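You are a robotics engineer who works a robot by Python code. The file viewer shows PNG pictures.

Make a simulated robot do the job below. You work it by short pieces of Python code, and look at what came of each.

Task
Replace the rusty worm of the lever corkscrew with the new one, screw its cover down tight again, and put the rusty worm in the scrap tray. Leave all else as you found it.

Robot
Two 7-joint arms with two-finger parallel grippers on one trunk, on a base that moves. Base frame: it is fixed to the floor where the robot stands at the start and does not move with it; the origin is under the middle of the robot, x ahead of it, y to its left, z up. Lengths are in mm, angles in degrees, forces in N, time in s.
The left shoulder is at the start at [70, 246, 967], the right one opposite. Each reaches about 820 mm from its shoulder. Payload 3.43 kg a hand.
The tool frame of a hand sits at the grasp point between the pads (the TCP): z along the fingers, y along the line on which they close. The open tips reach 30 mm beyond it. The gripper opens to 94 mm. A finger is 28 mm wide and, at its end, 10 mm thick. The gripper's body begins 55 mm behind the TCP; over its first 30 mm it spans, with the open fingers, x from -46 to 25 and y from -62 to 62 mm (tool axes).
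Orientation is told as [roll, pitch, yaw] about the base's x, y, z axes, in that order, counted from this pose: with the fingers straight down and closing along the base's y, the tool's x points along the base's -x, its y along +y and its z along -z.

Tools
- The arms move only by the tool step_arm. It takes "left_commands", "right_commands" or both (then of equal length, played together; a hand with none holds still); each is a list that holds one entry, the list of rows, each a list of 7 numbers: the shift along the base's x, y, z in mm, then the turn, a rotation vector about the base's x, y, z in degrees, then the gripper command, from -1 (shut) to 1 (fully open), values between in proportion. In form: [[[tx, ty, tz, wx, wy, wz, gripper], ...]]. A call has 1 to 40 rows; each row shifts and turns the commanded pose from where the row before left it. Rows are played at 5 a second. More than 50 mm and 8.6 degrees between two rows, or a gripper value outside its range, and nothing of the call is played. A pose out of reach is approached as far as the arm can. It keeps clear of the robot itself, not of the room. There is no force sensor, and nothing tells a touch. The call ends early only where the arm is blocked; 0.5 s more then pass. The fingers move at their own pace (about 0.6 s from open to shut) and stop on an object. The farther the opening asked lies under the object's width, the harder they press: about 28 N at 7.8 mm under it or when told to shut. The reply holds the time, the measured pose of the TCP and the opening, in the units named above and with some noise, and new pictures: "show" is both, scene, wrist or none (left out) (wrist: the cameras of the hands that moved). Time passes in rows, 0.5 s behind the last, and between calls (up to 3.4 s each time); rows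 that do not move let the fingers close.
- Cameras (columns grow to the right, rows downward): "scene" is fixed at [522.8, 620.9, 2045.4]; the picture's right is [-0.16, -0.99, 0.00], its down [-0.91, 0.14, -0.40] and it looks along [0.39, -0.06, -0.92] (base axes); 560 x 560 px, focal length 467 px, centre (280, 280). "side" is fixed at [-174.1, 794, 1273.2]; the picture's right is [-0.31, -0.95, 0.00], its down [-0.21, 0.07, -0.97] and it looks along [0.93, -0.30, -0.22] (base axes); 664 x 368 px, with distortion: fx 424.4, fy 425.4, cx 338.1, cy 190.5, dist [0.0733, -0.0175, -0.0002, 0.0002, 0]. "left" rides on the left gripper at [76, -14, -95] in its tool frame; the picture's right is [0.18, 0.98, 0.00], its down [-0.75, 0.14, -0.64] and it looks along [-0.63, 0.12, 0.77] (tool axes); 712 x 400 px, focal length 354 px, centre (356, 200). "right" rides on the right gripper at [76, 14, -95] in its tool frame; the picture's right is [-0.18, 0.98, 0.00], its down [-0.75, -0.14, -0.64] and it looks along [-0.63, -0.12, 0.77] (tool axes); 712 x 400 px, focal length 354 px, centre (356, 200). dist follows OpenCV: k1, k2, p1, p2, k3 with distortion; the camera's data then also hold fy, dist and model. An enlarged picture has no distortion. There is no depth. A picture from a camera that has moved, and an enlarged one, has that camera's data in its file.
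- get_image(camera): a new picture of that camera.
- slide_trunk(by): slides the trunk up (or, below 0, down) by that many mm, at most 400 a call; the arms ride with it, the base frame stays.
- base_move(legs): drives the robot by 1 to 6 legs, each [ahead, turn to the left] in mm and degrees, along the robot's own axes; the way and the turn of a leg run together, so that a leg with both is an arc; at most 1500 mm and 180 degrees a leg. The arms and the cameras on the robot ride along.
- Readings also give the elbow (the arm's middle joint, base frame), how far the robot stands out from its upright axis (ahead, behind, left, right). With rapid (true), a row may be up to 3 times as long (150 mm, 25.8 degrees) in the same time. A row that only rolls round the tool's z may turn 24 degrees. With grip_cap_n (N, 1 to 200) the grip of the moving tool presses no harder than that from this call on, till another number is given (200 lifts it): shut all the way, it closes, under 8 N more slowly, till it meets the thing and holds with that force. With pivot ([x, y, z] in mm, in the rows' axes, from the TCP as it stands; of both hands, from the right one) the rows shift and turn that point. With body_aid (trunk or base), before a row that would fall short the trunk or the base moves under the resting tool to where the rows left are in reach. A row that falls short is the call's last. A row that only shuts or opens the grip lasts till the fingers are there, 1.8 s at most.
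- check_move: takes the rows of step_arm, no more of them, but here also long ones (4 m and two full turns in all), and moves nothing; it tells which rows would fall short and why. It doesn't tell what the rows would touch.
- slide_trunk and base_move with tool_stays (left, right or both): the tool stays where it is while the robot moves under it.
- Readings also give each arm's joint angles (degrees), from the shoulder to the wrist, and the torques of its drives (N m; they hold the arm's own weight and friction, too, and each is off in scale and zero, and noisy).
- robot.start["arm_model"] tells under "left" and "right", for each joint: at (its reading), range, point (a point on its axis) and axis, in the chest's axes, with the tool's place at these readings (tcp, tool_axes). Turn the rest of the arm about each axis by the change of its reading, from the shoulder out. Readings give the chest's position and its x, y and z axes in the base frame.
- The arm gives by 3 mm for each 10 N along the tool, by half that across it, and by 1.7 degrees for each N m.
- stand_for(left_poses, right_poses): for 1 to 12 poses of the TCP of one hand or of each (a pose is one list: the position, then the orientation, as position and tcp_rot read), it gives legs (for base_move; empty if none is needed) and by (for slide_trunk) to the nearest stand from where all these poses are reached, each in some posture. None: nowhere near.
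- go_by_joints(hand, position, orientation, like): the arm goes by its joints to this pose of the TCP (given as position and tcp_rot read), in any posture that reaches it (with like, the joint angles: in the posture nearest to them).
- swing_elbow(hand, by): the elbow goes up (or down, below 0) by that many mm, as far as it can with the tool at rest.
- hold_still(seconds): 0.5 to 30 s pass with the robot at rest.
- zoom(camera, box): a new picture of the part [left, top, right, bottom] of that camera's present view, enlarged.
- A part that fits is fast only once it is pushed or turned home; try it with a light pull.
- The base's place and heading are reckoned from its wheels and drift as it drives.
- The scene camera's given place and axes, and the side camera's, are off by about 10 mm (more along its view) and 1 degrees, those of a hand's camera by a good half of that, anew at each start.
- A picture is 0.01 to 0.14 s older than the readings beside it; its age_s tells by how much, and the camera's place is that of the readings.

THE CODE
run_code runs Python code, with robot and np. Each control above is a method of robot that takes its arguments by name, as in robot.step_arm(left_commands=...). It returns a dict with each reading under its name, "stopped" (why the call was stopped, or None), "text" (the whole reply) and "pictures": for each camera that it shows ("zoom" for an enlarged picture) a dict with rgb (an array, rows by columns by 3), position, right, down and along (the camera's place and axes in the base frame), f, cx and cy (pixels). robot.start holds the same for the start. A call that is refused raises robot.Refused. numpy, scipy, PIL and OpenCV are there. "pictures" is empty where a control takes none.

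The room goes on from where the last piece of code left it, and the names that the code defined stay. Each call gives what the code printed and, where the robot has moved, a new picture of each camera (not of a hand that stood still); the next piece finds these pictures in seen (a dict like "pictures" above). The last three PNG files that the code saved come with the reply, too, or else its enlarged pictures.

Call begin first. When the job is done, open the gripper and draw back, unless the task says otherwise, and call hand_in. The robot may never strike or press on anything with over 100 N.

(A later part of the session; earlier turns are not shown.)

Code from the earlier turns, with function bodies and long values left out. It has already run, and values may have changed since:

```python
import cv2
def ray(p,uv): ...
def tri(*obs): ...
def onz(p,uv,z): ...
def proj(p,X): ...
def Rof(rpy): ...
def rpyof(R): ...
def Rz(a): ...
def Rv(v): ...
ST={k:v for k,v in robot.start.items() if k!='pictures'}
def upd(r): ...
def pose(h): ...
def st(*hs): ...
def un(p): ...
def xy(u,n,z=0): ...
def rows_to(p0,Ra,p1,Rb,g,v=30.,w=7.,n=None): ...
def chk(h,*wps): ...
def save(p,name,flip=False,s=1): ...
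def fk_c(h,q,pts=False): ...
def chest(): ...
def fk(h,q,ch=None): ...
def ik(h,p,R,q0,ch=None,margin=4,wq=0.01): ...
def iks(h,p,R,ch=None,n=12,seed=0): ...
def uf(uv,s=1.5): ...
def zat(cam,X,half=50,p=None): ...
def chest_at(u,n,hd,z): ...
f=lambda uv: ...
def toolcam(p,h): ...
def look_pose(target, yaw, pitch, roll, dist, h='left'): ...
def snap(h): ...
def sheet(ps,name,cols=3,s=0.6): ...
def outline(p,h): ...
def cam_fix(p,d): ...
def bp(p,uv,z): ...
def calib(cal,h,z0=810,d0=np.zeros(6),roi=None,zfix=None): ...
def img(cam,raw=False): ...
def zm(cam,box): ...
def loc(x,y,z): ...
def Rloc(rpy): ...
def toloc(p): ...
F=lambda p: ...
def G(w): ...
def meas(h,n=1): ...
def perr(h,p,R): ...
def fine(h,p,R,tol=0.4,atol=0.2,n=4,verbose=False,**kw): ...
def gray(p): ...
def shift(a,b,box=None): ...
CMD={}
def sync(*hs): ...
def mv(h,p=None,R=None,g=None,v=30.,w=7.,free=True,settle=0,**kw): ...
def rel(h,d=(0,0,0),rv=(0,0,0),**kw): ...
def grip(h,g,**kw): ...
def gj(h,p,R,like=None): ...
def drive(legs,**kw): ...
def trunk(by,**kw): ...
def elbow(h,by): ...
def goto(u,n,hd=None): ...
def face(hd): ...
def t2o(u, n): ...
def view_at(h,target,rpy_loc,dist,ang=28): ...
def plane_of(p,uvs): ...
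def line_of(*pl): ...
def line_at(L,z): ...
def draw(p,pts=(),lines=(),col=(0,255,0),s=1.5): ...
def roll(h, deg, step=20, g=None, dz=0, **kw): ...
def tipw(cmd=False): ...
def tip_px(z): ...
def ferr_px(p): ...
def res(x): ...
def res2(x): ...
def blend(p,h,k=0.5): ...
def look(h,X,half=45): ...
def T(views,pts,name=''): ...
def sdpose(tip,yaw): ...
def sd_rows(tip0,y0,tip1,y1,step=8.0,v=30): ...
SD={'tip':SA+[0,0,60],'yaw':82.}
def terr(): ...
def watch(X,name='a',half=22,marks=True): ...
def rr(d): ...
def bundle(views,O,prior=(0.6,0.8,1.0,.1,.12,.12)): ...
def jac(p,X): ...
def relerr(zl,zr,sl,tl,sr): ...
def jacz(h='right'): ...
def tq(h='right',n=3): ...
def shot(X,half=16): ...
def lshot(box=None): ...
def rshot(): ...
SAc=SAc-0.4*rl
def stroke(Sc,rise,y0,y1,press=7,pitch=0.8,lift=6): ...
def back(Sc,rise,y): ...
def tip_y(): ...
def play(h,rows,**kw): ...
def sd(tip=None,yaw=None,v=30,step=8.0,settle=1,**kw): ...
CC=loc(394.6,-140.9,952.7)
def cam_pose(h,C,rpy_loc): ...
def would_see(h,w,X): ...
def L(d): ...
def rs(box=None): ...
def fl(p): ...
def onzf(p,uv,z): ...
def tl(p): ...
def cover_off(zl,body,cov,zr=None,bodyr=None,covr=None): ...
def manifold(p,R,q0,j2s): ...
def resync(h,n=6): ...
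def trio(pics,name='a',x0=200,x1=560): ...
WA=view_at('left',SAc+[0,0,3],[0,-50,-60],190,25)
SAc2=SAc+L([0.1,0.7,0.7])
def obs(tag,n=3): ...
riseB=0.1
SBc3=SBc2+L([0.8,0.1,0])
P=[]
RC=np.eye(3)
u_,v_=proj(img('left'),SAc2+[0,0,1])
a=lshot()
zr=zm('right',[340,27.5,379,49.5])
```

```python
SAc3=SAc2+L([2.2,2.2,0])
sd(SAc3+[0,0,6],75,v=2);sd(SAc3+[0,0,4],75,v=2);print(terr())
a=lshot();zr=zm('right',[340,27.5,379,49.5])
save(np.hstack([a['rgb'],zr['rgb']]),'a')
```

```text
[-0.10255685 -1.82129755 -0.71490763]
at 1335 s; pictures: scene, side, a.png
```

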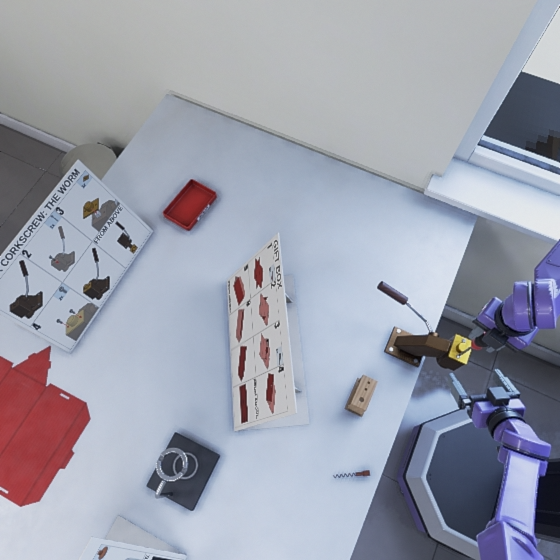

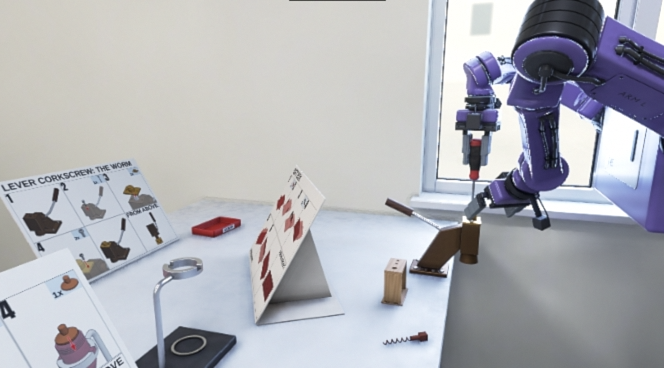

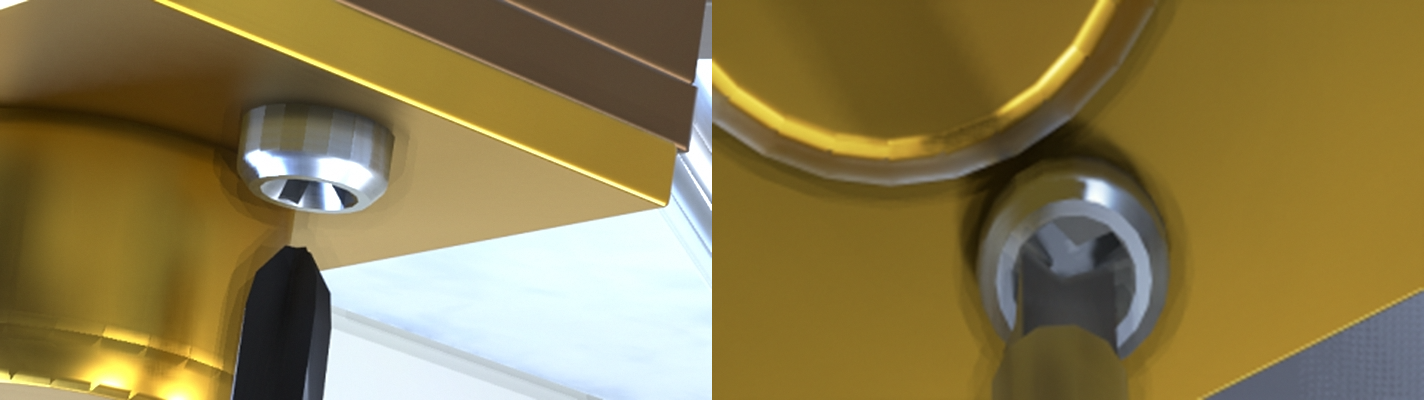

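```python
SAc3=SAc3+L([0,0.5,0])
sd(SAc3+[0,0,-2],75,v=2,settle=0);sd(SAc3+[0,0,-7.5],v=2.5)
def obs(tag,n=3):
    t=tq(n=n);a=lshot();b=zm('right',[340,27.5,379,49.5])
    yaw=rpyof(Rz(-50.8)@pose('right')[1]@RC.T)[2];obs.t=t[6]
    print(tag,'yaw',round(yaw,1),'terr',terr().round(1),'tq',t.round(2),ST['right_opening'])
    return np.vstack([a['rgb'][60:300,150:470],cv2.resize(b['rgb'][100:400,156:556],(320,240))])
P=[obs(75)]
for y in (72,69,66,63,60):
    sd(SAc3+[0,0,-7.5],y,step=1.5)
    P.append(obs(y))
    if obs.t>0.55: break
save(np.hstack([P[0]]+P[-3:]) if len(P)>3 else np.hstack(P),'c')
```

```text
75 yaw 74.9 terr [-1.1 -1.2  5. ] tq [11.82 -1.11  4.21 -1.88 -0.12  0.37 -0.01] 31.6
72 yaw 72.3 terr [-0.2 -1.4  3.2] tq [10.76 -0.88  3.99 -1.67 -0.07  0.61  0.14] 31.6
69 yaw 70.6 terr [ 0.9 -1.   4.3] tq [11.33 -0.2   3.42 -2.04  0.06  0.66  0.96] 31.8
at 1345 s; pictures: scene, right, side, c.png
```

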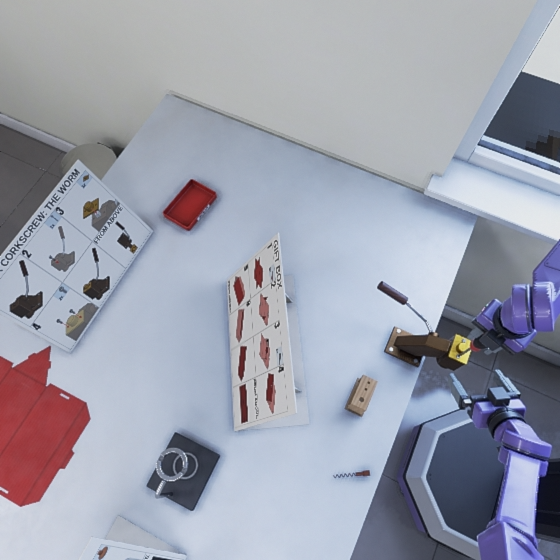

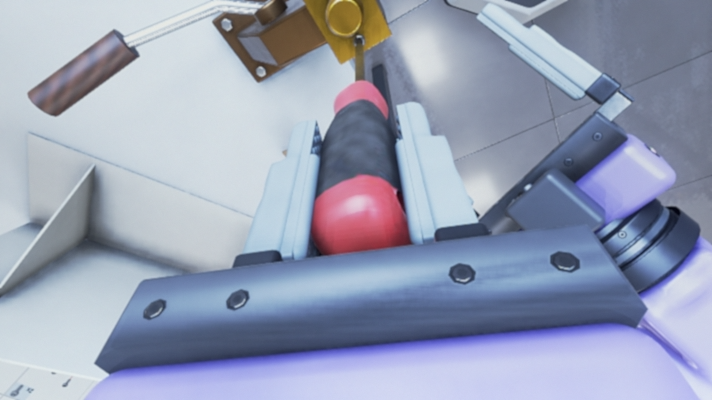

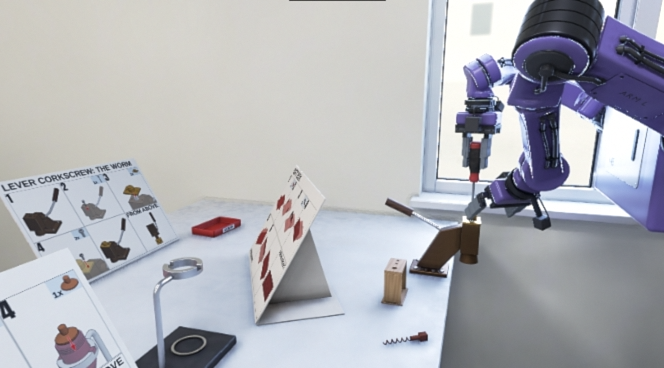

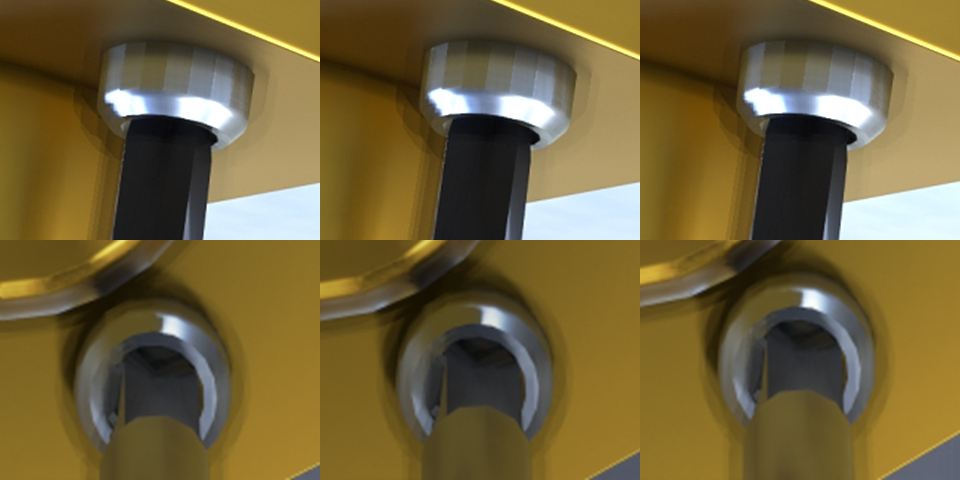

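```python
sd(SAc3+[0,0,-6.5],72.5,step=1.5);print(tq(n=1))
sd(SAc3+[0,0,-2],v=2,settle=0);sd(SAc3+[0,0,8],v=3)
sd(SAc3+[0,0,100],80,v=20)
print(ST['right_joint angles'],ST['right_opening'],toloc(ST['right_elbow']))
a=look('left',CC+[0,0,0] if len(CC)==3 else SAc,half=48)
b=zm('side',[456,208,488,228])
print(a['rgb'].shape,b['rgb'].shape)
save(a,'a',flip=True);save(b,'b')
```

```text
[11.93 -0.97  5.12 -1.86 -0.02  0.28 -0.04]
[130.8, 42.0, 80.6, 110.9, -14.9, -119.1, 28.8] 31.8 [ 250.5 -417.1 1361.4]
(400, 712, 3) (370, 664, 3)
at 1351 s; pictures: scene, right, side, a.png, b.png
```

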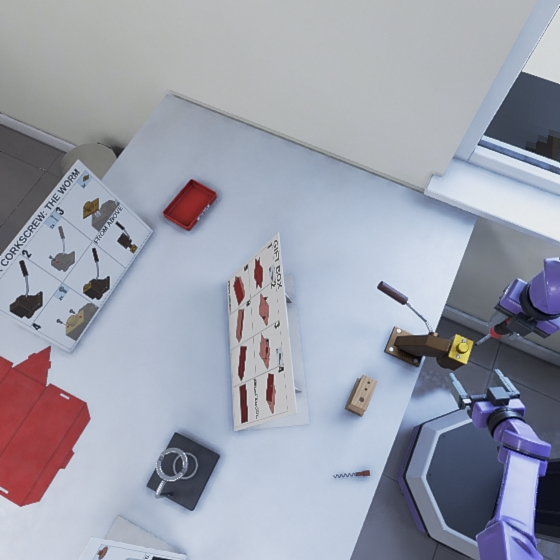

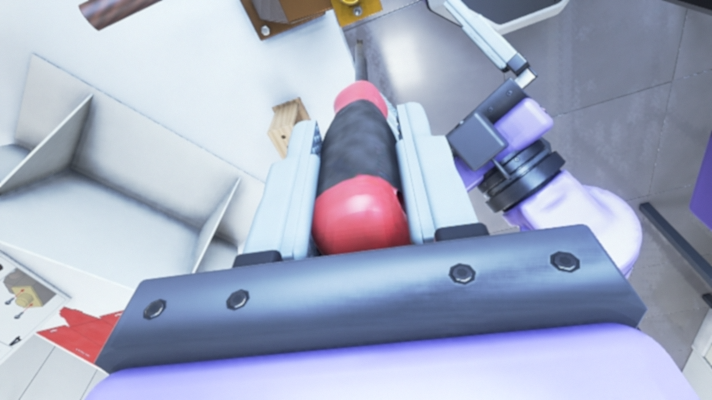

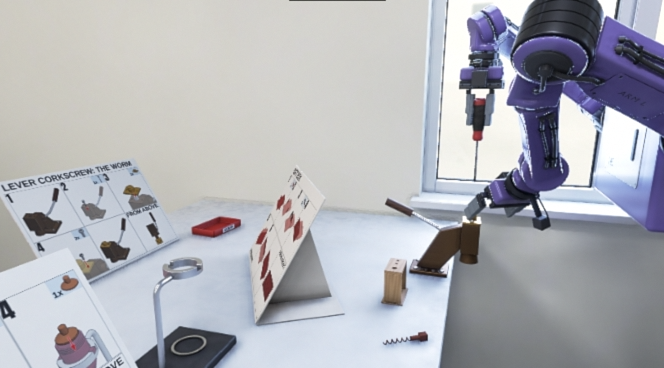

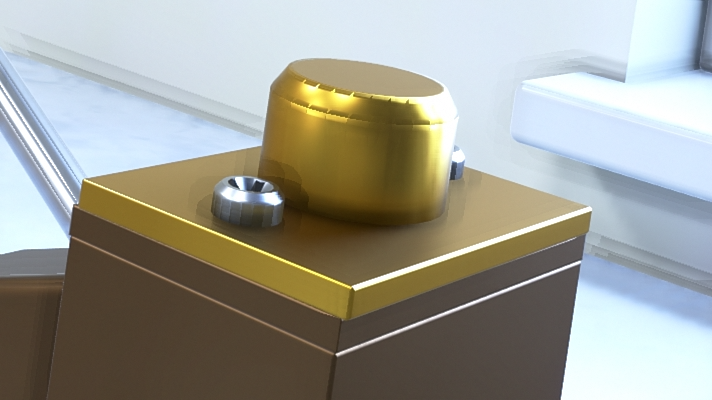

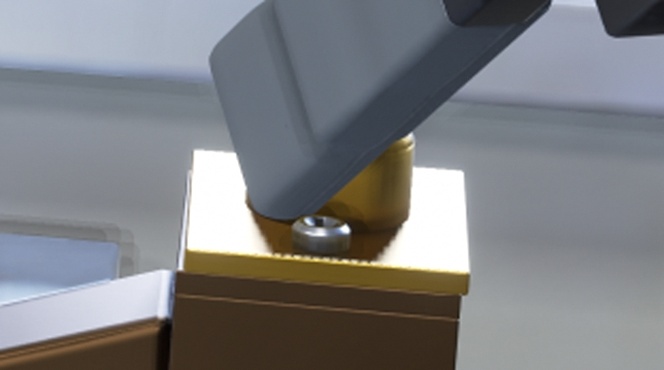

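```python
mv('left',loc(360,40,1030),Rloc([0,-40,-45]),v=25,w=5)
sd(loc(480,-220,1075),20,v=25)
print(ST['right_joint angles'],ST['stands out'])
print(chk('left',(loc(478,203,950),Rloc([0,0,30])),(loc(478,203,832),Rloc([0,0,30]))))
mv('left',loc(478,203,950),Rloc([0,0,30]),g=G(50),v=25,w=6)
print(ST['left_joint angles'],ST['left_opening'],ST['chest position'])
zw=look('left',loc(510,222,806),half=70)
save(draw(zw,[loc(478,203,806.4),loc(550,245,804)],s=1),'a')
```

```text
SHORT left [ 27.64 -24.51  -5.87] [-0.04 -3.64 -5.28] ['left hand out of reach, approached as far as the arm can: row 3 (row 3: joint 4 at its end (1 is at the shoulder); short by 11.0 mm and 2.0 degrees)', "left joints allow a turn about the tool's z of: [320.0, -90.0]"]
[140.7, 44.3, 61.0, 94.4, -14.2, -120.0, 64.1] [534.0, 272.0, 427.0, 508.0]
every row is in reach
[131.9, 24.4, 23.7, 108.2, -40.6, -50.3, 87.7] 49.6 [312.1, -145.3, 1211.9]
at 1358 s; pictures: scene, right, left, side, a.png
```

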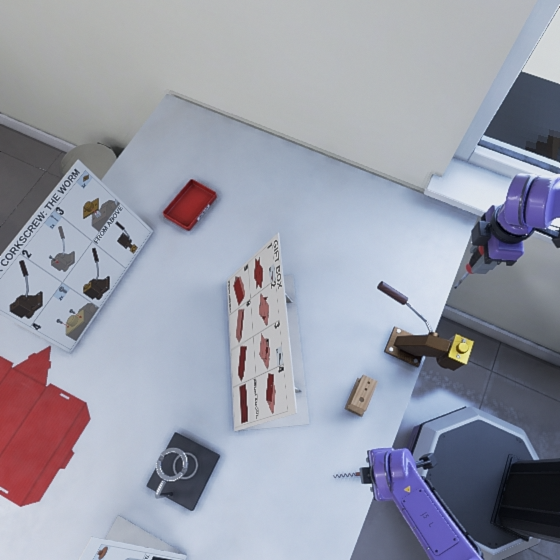

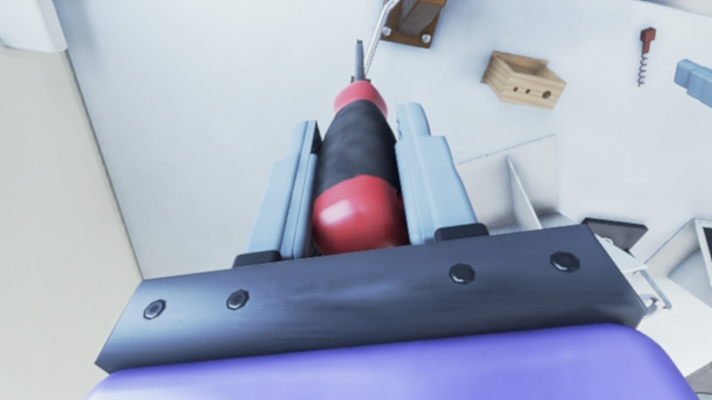

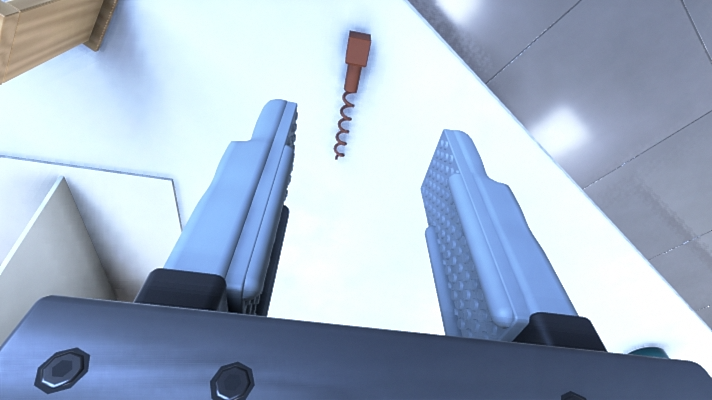

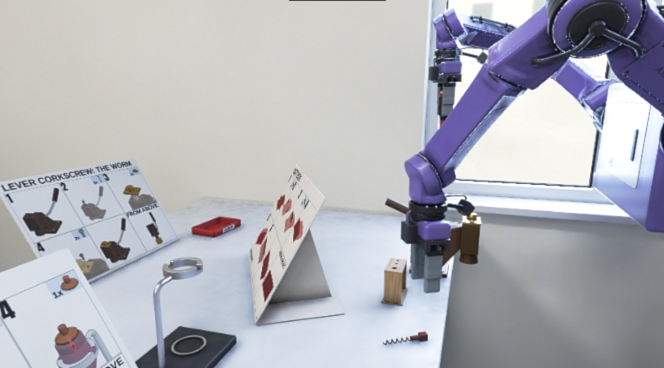

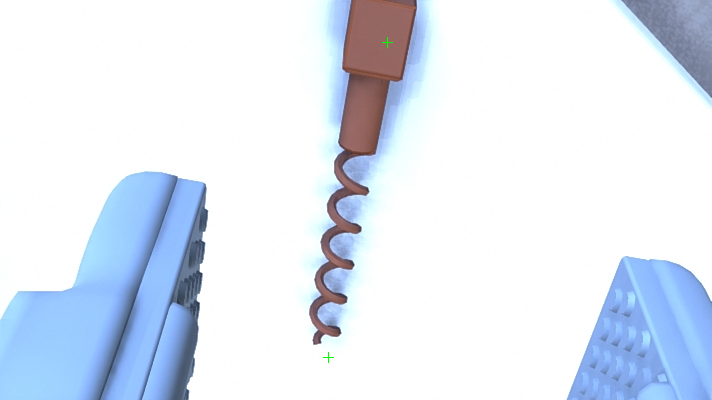

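```python
resync('left',4)
zh=look('left',loc(480,204,812),half=30)
print(toloc(onz(zw,(317,343),802)),toloc(onz(zw,(358,150),805.5)),toloc(onz(zw,(372,73),812.8)))
save(zh,'a')
```

```text
[549.5 240.6 802. ] [500.6 213.7 805.5] [483.5 203.2 812.8]
at 1361 s; pictures: scene, side, a.png
```

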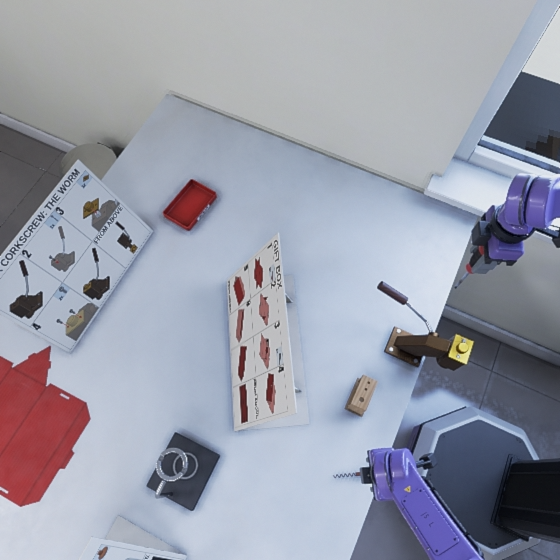

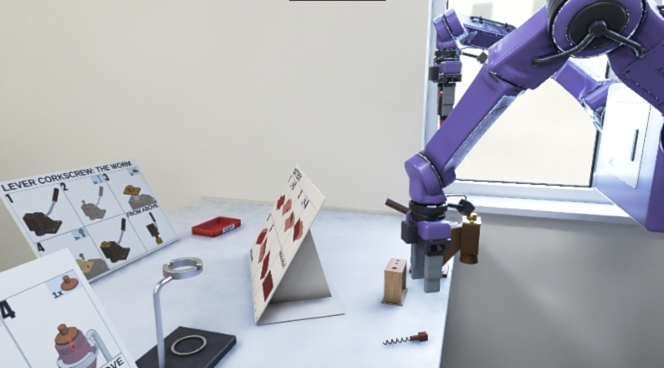

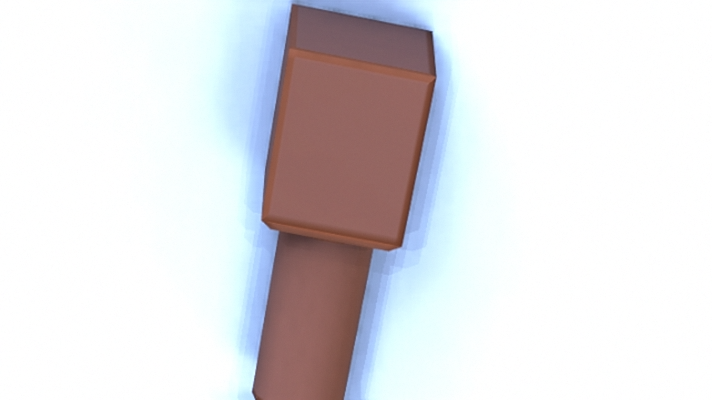

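```python
Q=np.array([toloc(onz(zh,uv,812.3)) for uv in [(288,49),(436,77),(402,247),(262,220)]]);print(Q,Q.mean(0))
hc=Q.mean(0);az=np.degrees(np.arctan2(240.6-hc[1],549.5-hc[0]));print(az)
ax=np.array([np.cos(np.radians(az)),np.sin(np.radians(az)),0])
gp=hc+ax*4
mv('left',loc(gp[0],gp[1],860),Rloc([0,0,az]),g=G(36),v=15,w=4)
mv('left',loc(gp[0],gp[1],837),v=5,settle=1)
print(toloc(pose('left')[0]))
zz=look('left',loc(hc[0],hc[1],808),half=70)
zs=zm('side',[385,300,465,355])
save(zz,'a');save(zs,'b')
```

```text
[[474.1 191.1 812.3]
 [467.6 202.3 812.3]
 [480.4 209.7 812.3]
 [486.8 198.5 812.3]] [477.225 200.4   812.3  ]
29.08320236006057
[480.3 203.1 837.7]
at 1364 s; pictures: scene, left, side, a.png, b.png
```

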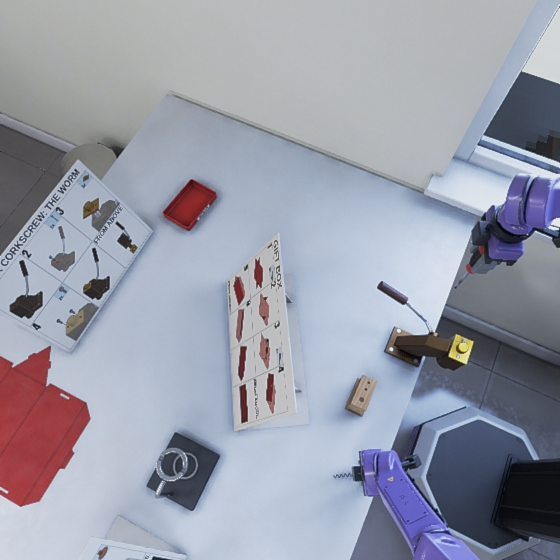

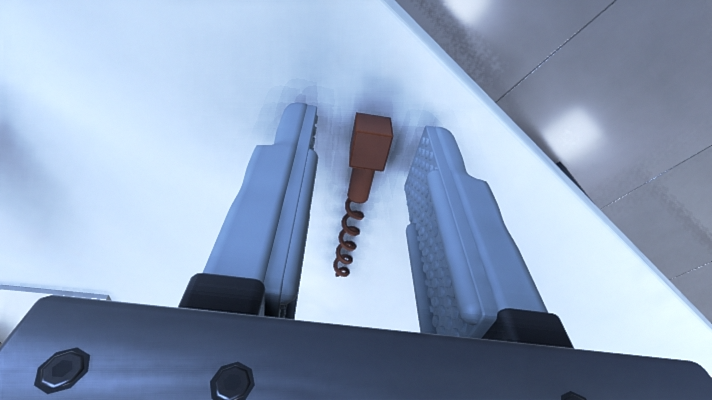

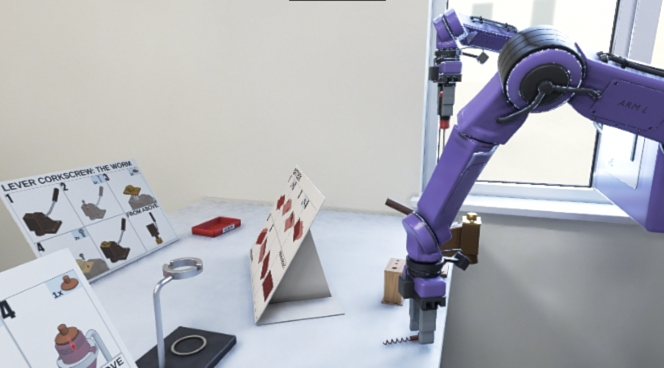

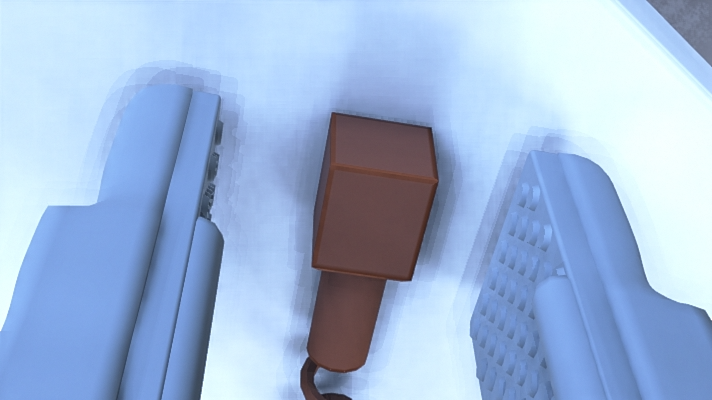

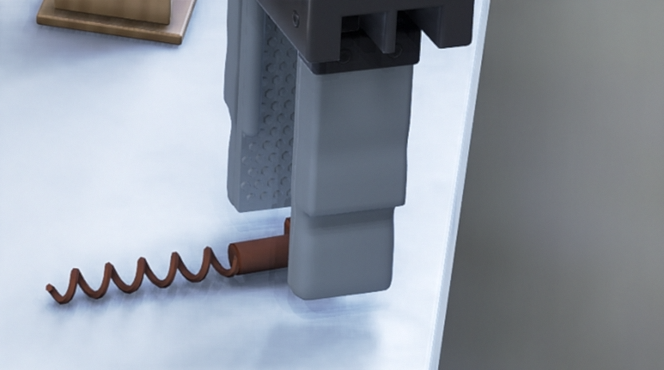

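```python
mv('left',loc(gp[0],gp[1],832),v=3,settle=1,free=False)
print(toloc(pose('left')[0]))
print(grip('left',-1,grip_cap_n=25));upd(robot.hold_still(seconds=0.7));print(ST['left_opening'])
WG=[CMD['left'][0].copy(),CMD['left'][1].copy()]
mv('left',loc(gp[0],gp[1],850),v=5,settle=1,free=False)
print(ST['left_opening'])
zs=zm('side',[385,300,465,355]);save(zs,'b')
```

```text
[481.1 201.9 832.4]
12.1
12.1
12.1
at 1368 s; pictures: scene, left, side, b.png
```

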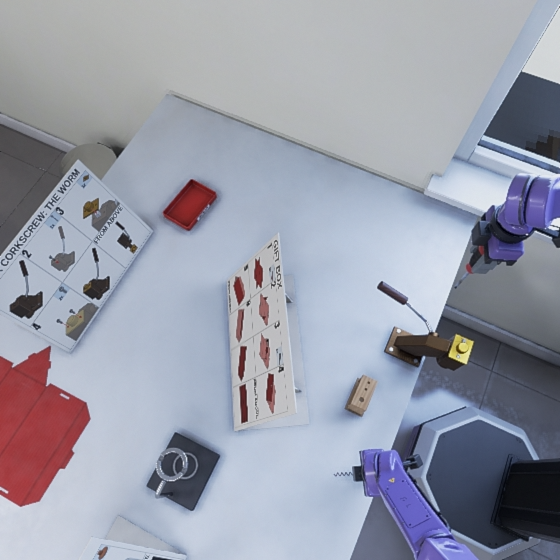

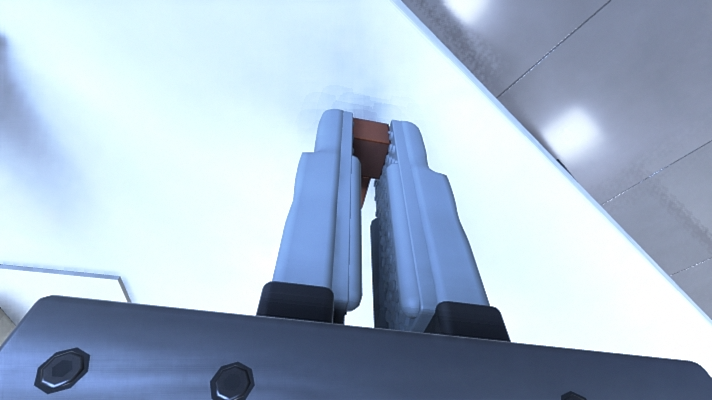

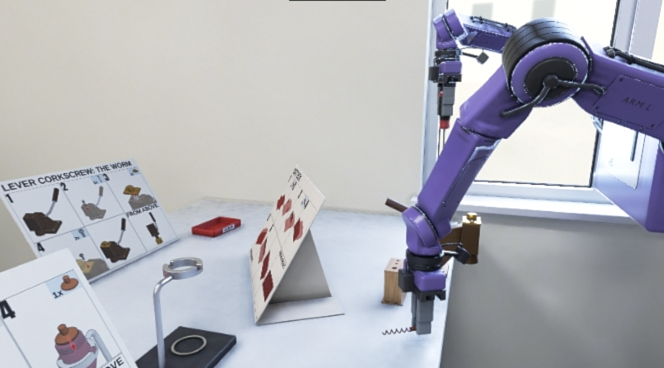

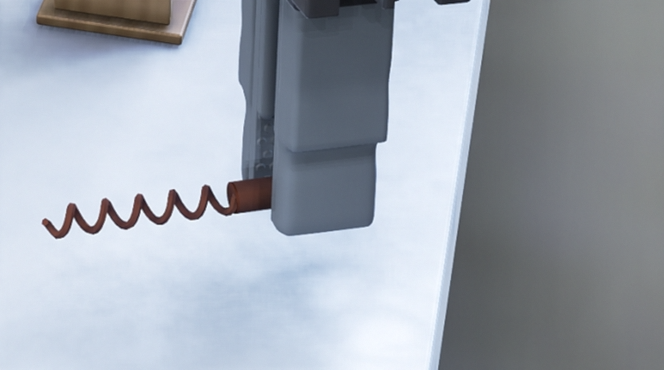

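```python
mv('left',loc(480,202,1000),v=25)
mv('left',loc(490,200,1190),Rloc([0,0,10]),v=25,w=5)
print(ST['left_joint angles'],ST['left_opening'],ST['stands out'],toloc(ST['left_elbow']),toloc(ST['right_elbow']),ST['chest position'])
save(zm('side',[370,185,510,290]),'a');save(zm('scene',[340,270,490,420]),'b')
```

```text
[153.1, 29.9, 35.7, 98.5, -12.7, -92.1, 73.5] 12.1 [547.0, 272.0, 454.0, 508.0] [ 213.3  375.9 1433.8] [ 224.5 -425.9 1377.7] [312.6, -144.3, 1212.0]
at 1372 s; pictures: scene, left, side, a.png, b.png
```

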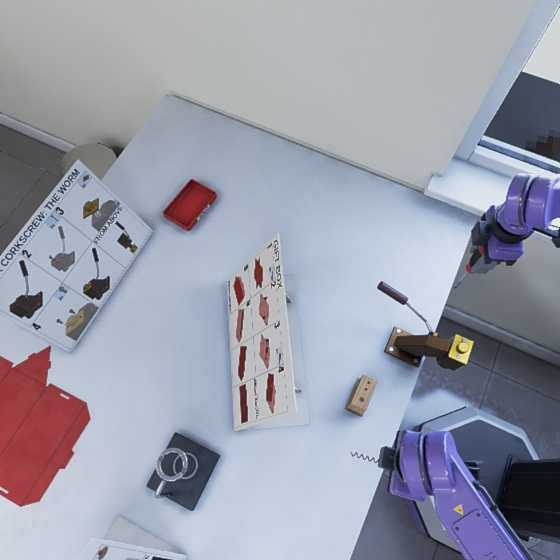

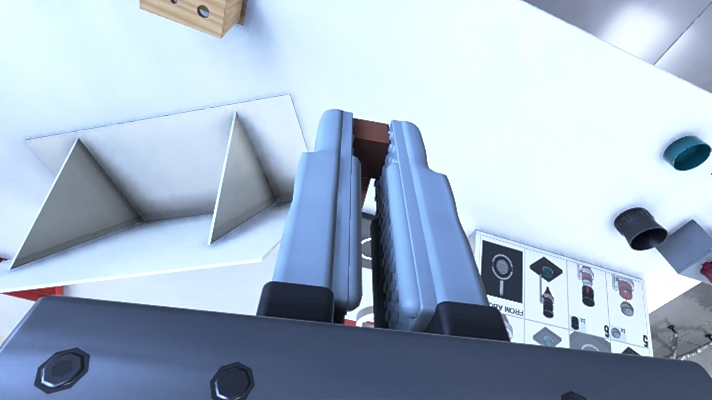

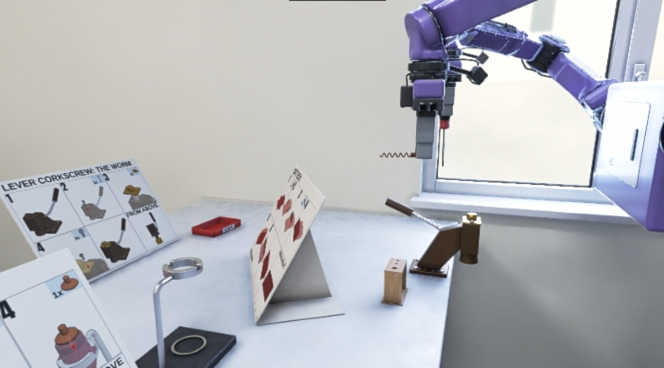

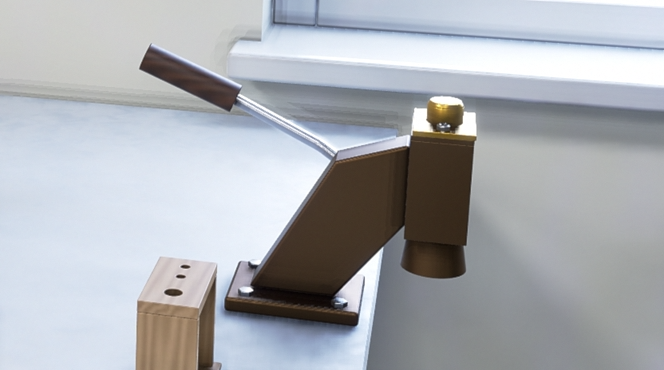

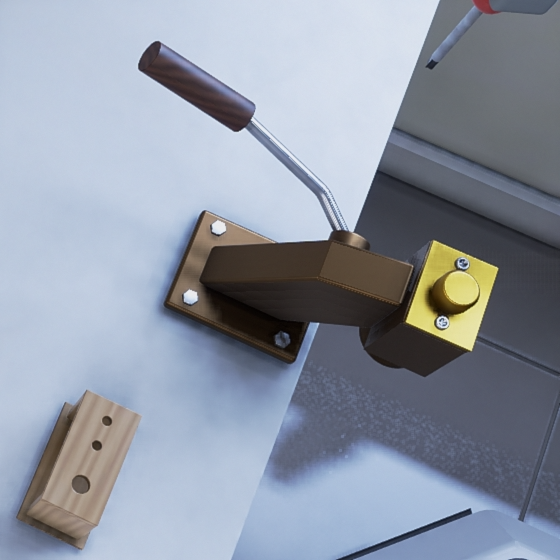

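```python
mv('right',loc(490,-170,1270),Rloc([0,0,0]),v=20,w=5)
mv('left',loc(490,170,1200),Rloc([0,0,0]),v=20,w=5)
r=elbow('right',120);print(ST['right_joint angles'],ST['stands out'],toloc(ST['right_elbow']))
r=elbow('left',120);print(ST['left_joint angles'],ST['stands out'],toloc(ST['left_elbow']))
st()
```

```text
[165.0, 7.5, 19.1, 87.1, 17.9, -97.5, 48.2] [552.0, 272.0, 445.0, 339.0] [ 173.1 -272.3 1483.5]
[162.2, 8.6, 19.7, 96.2, 9.1, -83.0, 45.8] [552.0, 272.0, 344.0, 338.0] [ 189.   282.4 1478. ]
left [491.6, 340.4, 1200.0] [0.2, -0.1, 50.9] open 12.1 q [162.2, 8.6, 19.7, 96.2, 9.1, -83.0, 45.8] elb [214.2, 178.2, 1478.0]
right [755.3, 126.9, 1269.2] [0.0, 0.2, 50.9] open 31.8 q [165.0, 7.6, 19.2, 87.1, 17.8, -97.5, 48.3] elb [630.5, -185.2, 1484.8]
base [313.6, -146.8, 50.8] chest [313.0, -142.9, 1210.7] out [552.0, 272.0, 344.0, 338.0] t 1377.8
at 1378 s; pictures: scene, right, left, side
```

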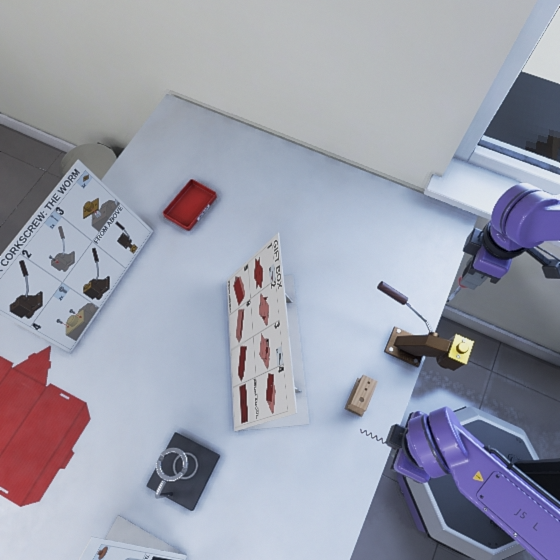

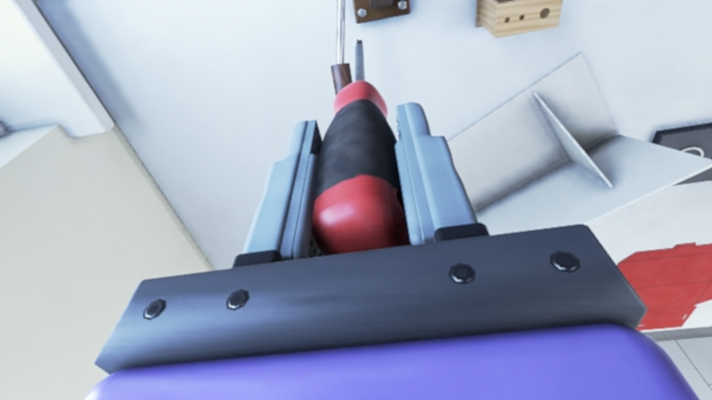

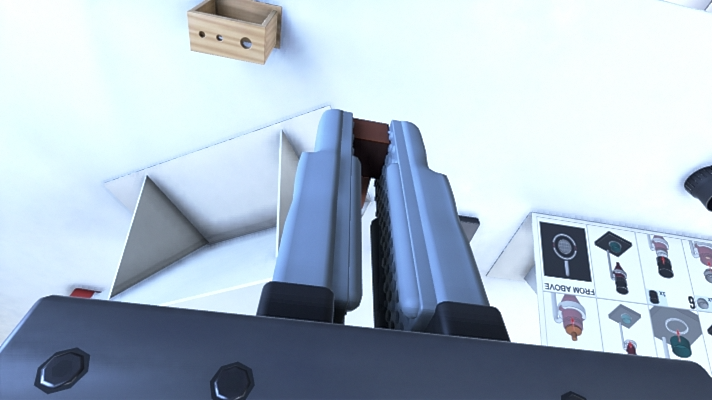

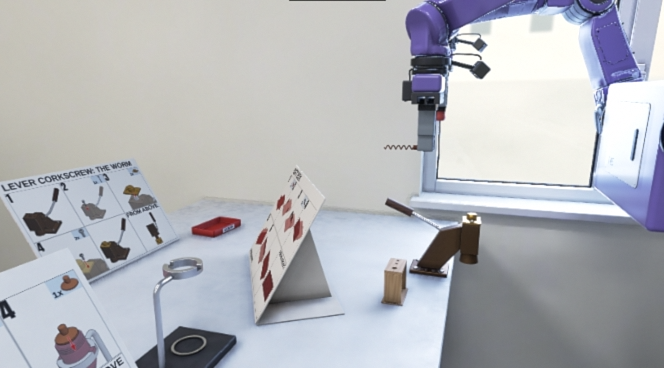

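```python
def o2t(u,n):
    v=Rz(4.0)@np.array([u-315,n-42,0]);return round(329+v[0]),round(110+v[1])
def where():
    b=ST['robot x, y, heading'];print('true approx',o2t(*un(np.array(b[:2]))),round(b[2]+34.5+4,1),ST['left_opening'],ST['right_opening'],ST['stands out'],ST['stopped'])
where()
goto(*t2o(-100,-485));where()
face(176);where()
a=img('left');b=img('right');save(np.hstack([a['rgb'],b['rgb']]),'a')
```

```text
true approx (396, -460) 89.3 12.1 31.8 [552.0, 272.0, 344.0, 338.0] None
base [312.8, -144.0, 144.1] un (339, -530) hd rel u 178.6
base [-100.9, 152.5, 143.9] un (-170, -519) hd rel u 178.4
true approx (-116, -483) 182.4 12.1 31.8 [551.0, 272.0, 345.0, 339.0] None
base [-99.7, 149.0, 141.6] un (-167, -522) hd rel u 176.1
true approx (-112, -486) 180.1 12.1 31.8 [552.0, 272.0, 347.0, 337.0] None
at 1387 s; pictures: scene, right, left, side, a.png
```

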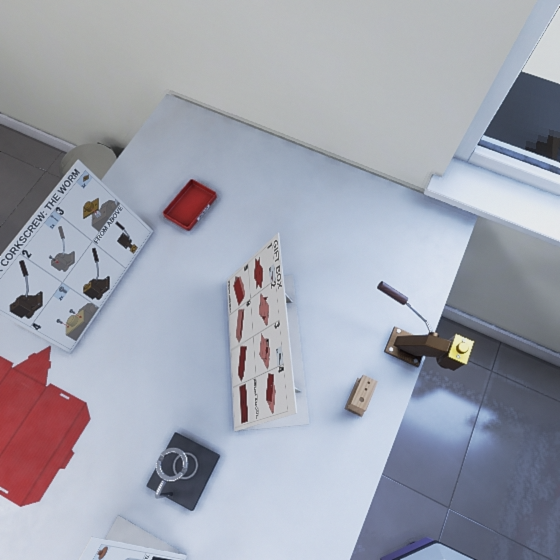

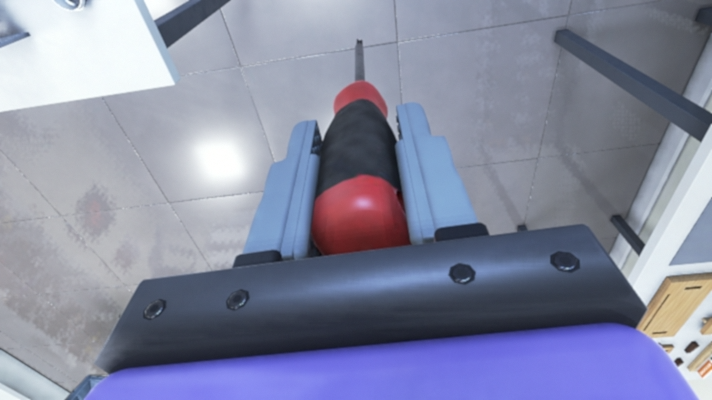

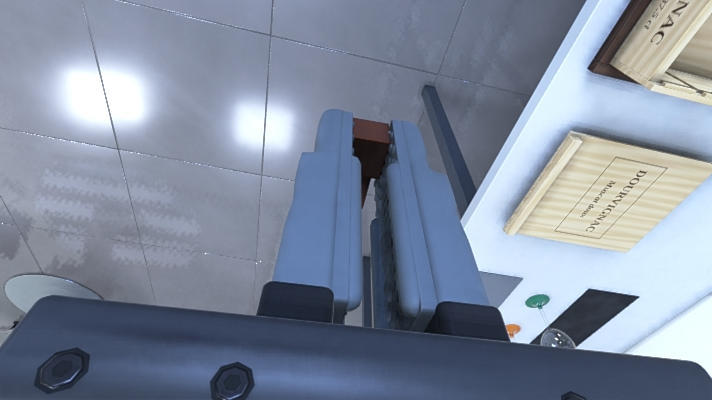

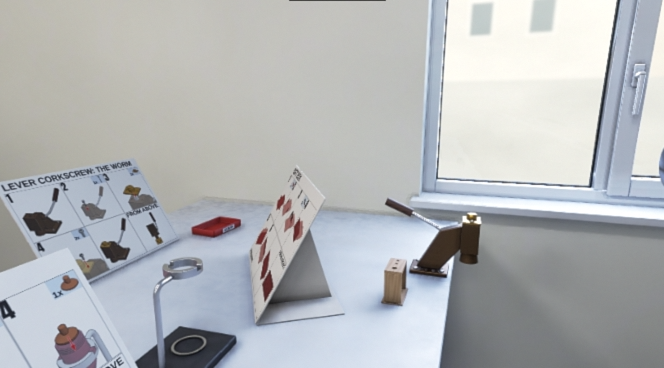

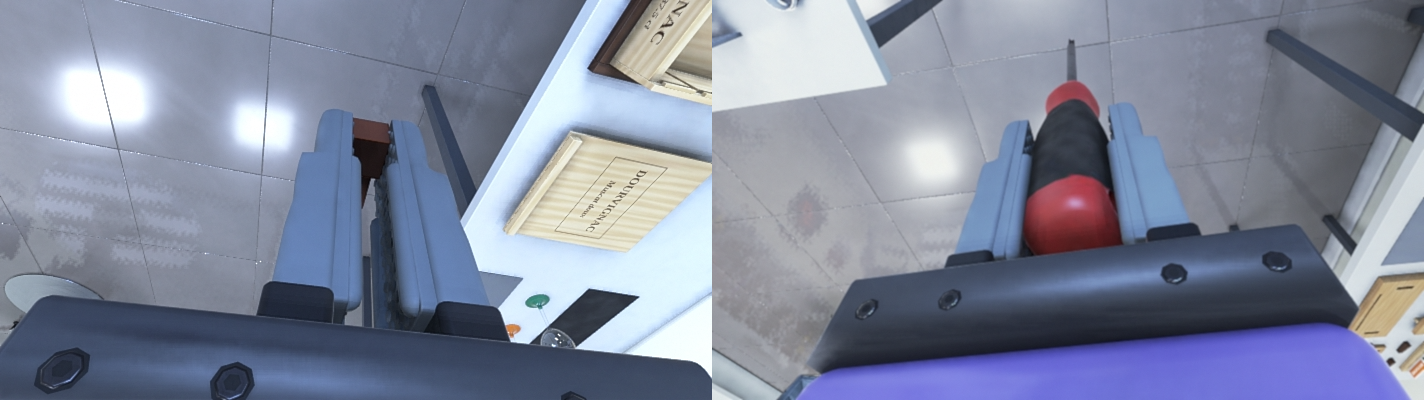

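```python
for uv in [(175,85),(140,0),(0,112)]:
    p=onz(b,uv,800);print('R',uv,toloc(p),o2t(*un(p)))
for uv in [(592,0),(465,225)]:
    p=onz(a,uv,800);print('L',uv,toloc(p),o2t(*un(p)))
for uv in [(5,285),(103,298),(40,274)]:
    p=onz(a,uv,0);print('floor thing',uv,toloc(p),o2t(*un(p)))
```

```text
R (175, 85) [ 589.4 -502.5  800. ] (-702, 16)
R (140, 0) [ 464.6 -488.8  800. ] (-578, 2)
R (0, 112) [ 579.6 -829.5  800. ] (-693, 342)
L (592, 0) [458.3 442.3 800. ] (-570, -929)
L (465, 225) [841.7 435.9 800. ] (-953, -923)
floor thing (5, 285) [ 2554.6 -1613.9     0. ] (-2669, 1123)
floor thing (103, 298) [ 2580.1 -1064.      0. ] (-2694, 573)
floor thing (40, 274) [ 2396.6 -1363.1     0. ] (-2511, 873)
at 1387 s; pictures: none, as the robot has not moved
```

```python
goto(*t2o(-1230,-470));where()
face(86);where()
a=img('left');b=img('right')
```

```text
base [-97.8, 150.2, 140.7] un (-166, -520) hd rel u 175.2
base [-960.3, 868.9, 139.2] un (-1284, -416) hd rel u 173.7
true approx (-1234, -458) 177.7 12.1 31.8 [552.0, 272.0, 345.0, 338.0] None
base [-960.3, 869.1, 52.0] un (-1284, -416) hd rel u 86.5
true approx (-1234, -458) 90.5 12.1 31.8 [552.0, 272.0, 346.0, 338.0] None
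at 1399 s; pictures: scene, right, left, side
```

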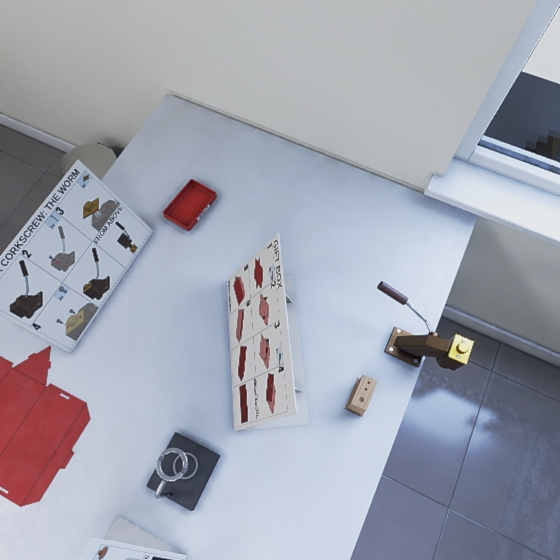

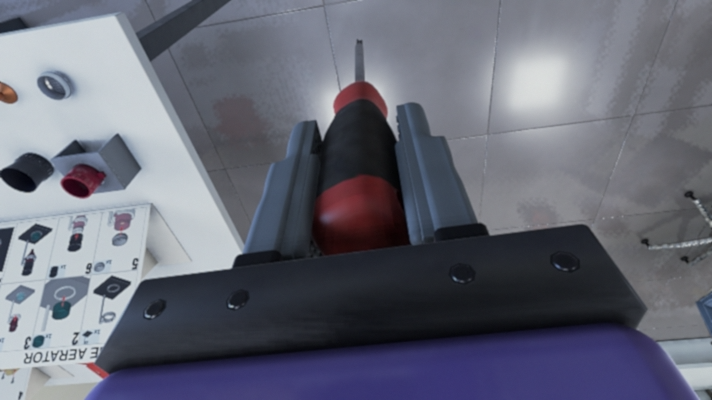

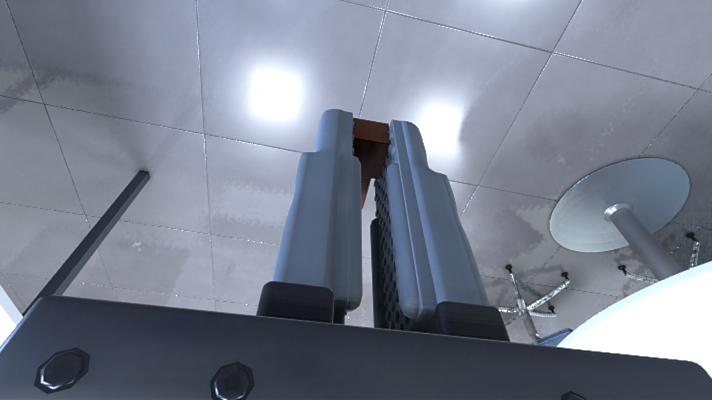

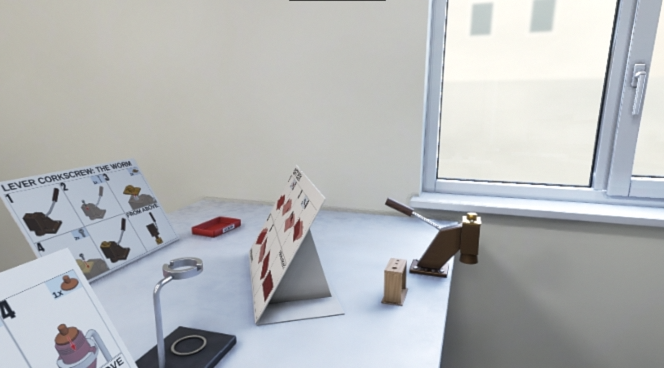

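```python
for uv in [(115,13),(238,245)]:
    p=onz(b,uv,800);print('R',uv,toloc(p),o2t(*un(p)))
for uv,z in [((507,267),30),((565,275),30),((552,308),30),((560,345),740),((650,287),740),((146,175),0)]:
    p=onz(a,uv,z);print('L',uv,toloc(p),o2t(*un(p)))
goto(*t2o(-1230,800));where()
a=img('left');b=img('right')
```

```text
R (115, 13) [ 471.1 -530.8  800. ] (-707, 18)
R (238, 245) [ 971.6 -547.2  800. ] (-695, 519)
L (507, 267) [1774.2 1237.8   30. ] (-2487, 1305)
L (565, 275) [1776.9 1585.7   30. ] (-2835, 1305)
L (552, 308) [2087.8 1687.5   30. ] (-2940, 1615)
L (560, 345) [1316.1  944.5  740. ] (-2190, 850)
L (650, 287) [1009.2 1005.1  740. ] (-2247, 542)
L (146, 175) [1518.2 -609.     0. ] (-638, 1066)
base [-959.8, 871.7, 51.0] un (-1285, -413) hd rel u 85.5
base [-160.5, 1844.8, 49.8] un (-1177, 841) hd rel u 84.3
true approx (-1215, 803) 88.3 12.1 31.8 [551.0, 272.0, 345.0, 338.0] None
at 1406 s; pictures: scene, right, left, side
```

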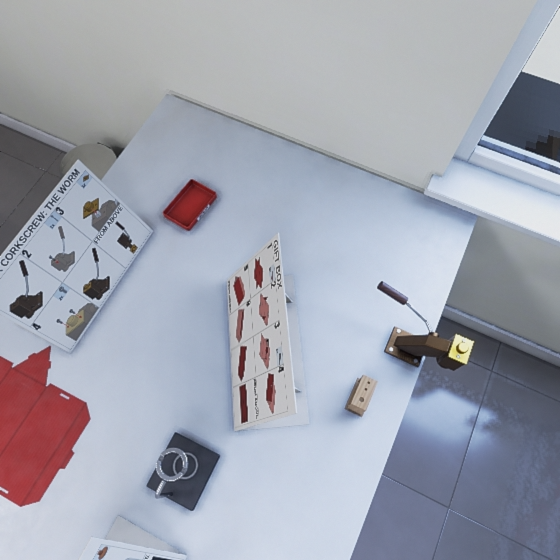

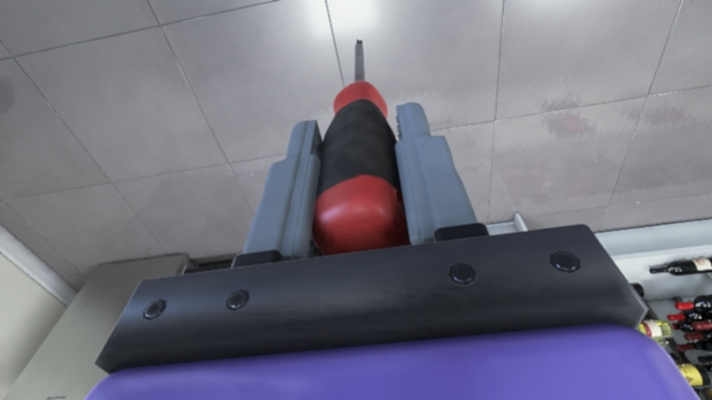

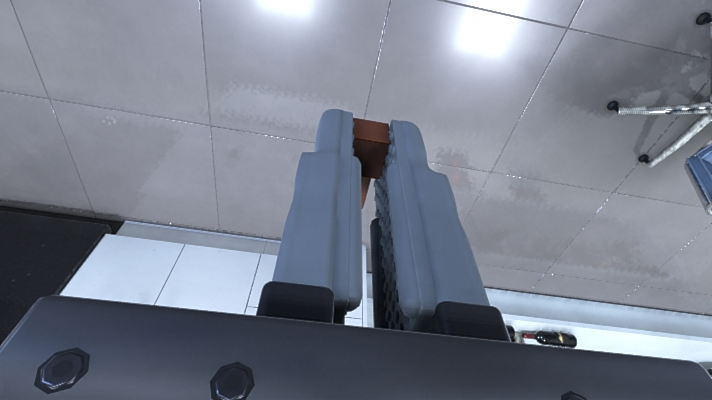

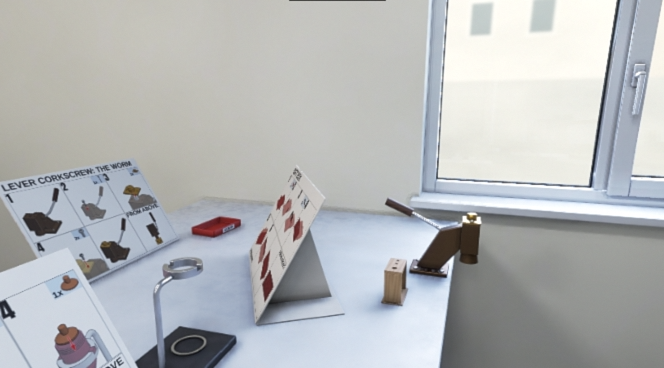

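```python
for uv,z in [((125,220),0),((278,238),0)]:
    p=onz(a,uv,z);print('L',uv,toloc(p),o2t(*un(p)))
goto(*t2o(-1200,1680));where()
goto(*t2o(-400,1680));where()
a=img('left');b=img('right')
```

```text
L (125, 220) [1833.3 -776.     0. ] (-385, 2613)
L (278, 238) [1816.9  -15.     0. ] (-1147, 2619)
base [-159.7, 1844.3, 50.3] un (-1176, 841) hd rel u 84.8
base [388.5, 2521.1, 51.1] un (-1108, 1710) hd rel u 85.6
true approx (-1207, 1675) 89.6 12.1 31.8 [553.0, 272.0, 345.0, 338.0] None
base [381.7, 2519.5, -37.8] un (-1112, 1705) hd rel u -3.3
base [1022.0, 2022.0, -37.9] un (-303, 1657) hd rel u -3.4
true approx (-400, 1678) 0.6 12.1 31.6 [554.0, 272.0, 345.0, 338.0] None
at 1420 s; pictures: scene, right, left, side
```

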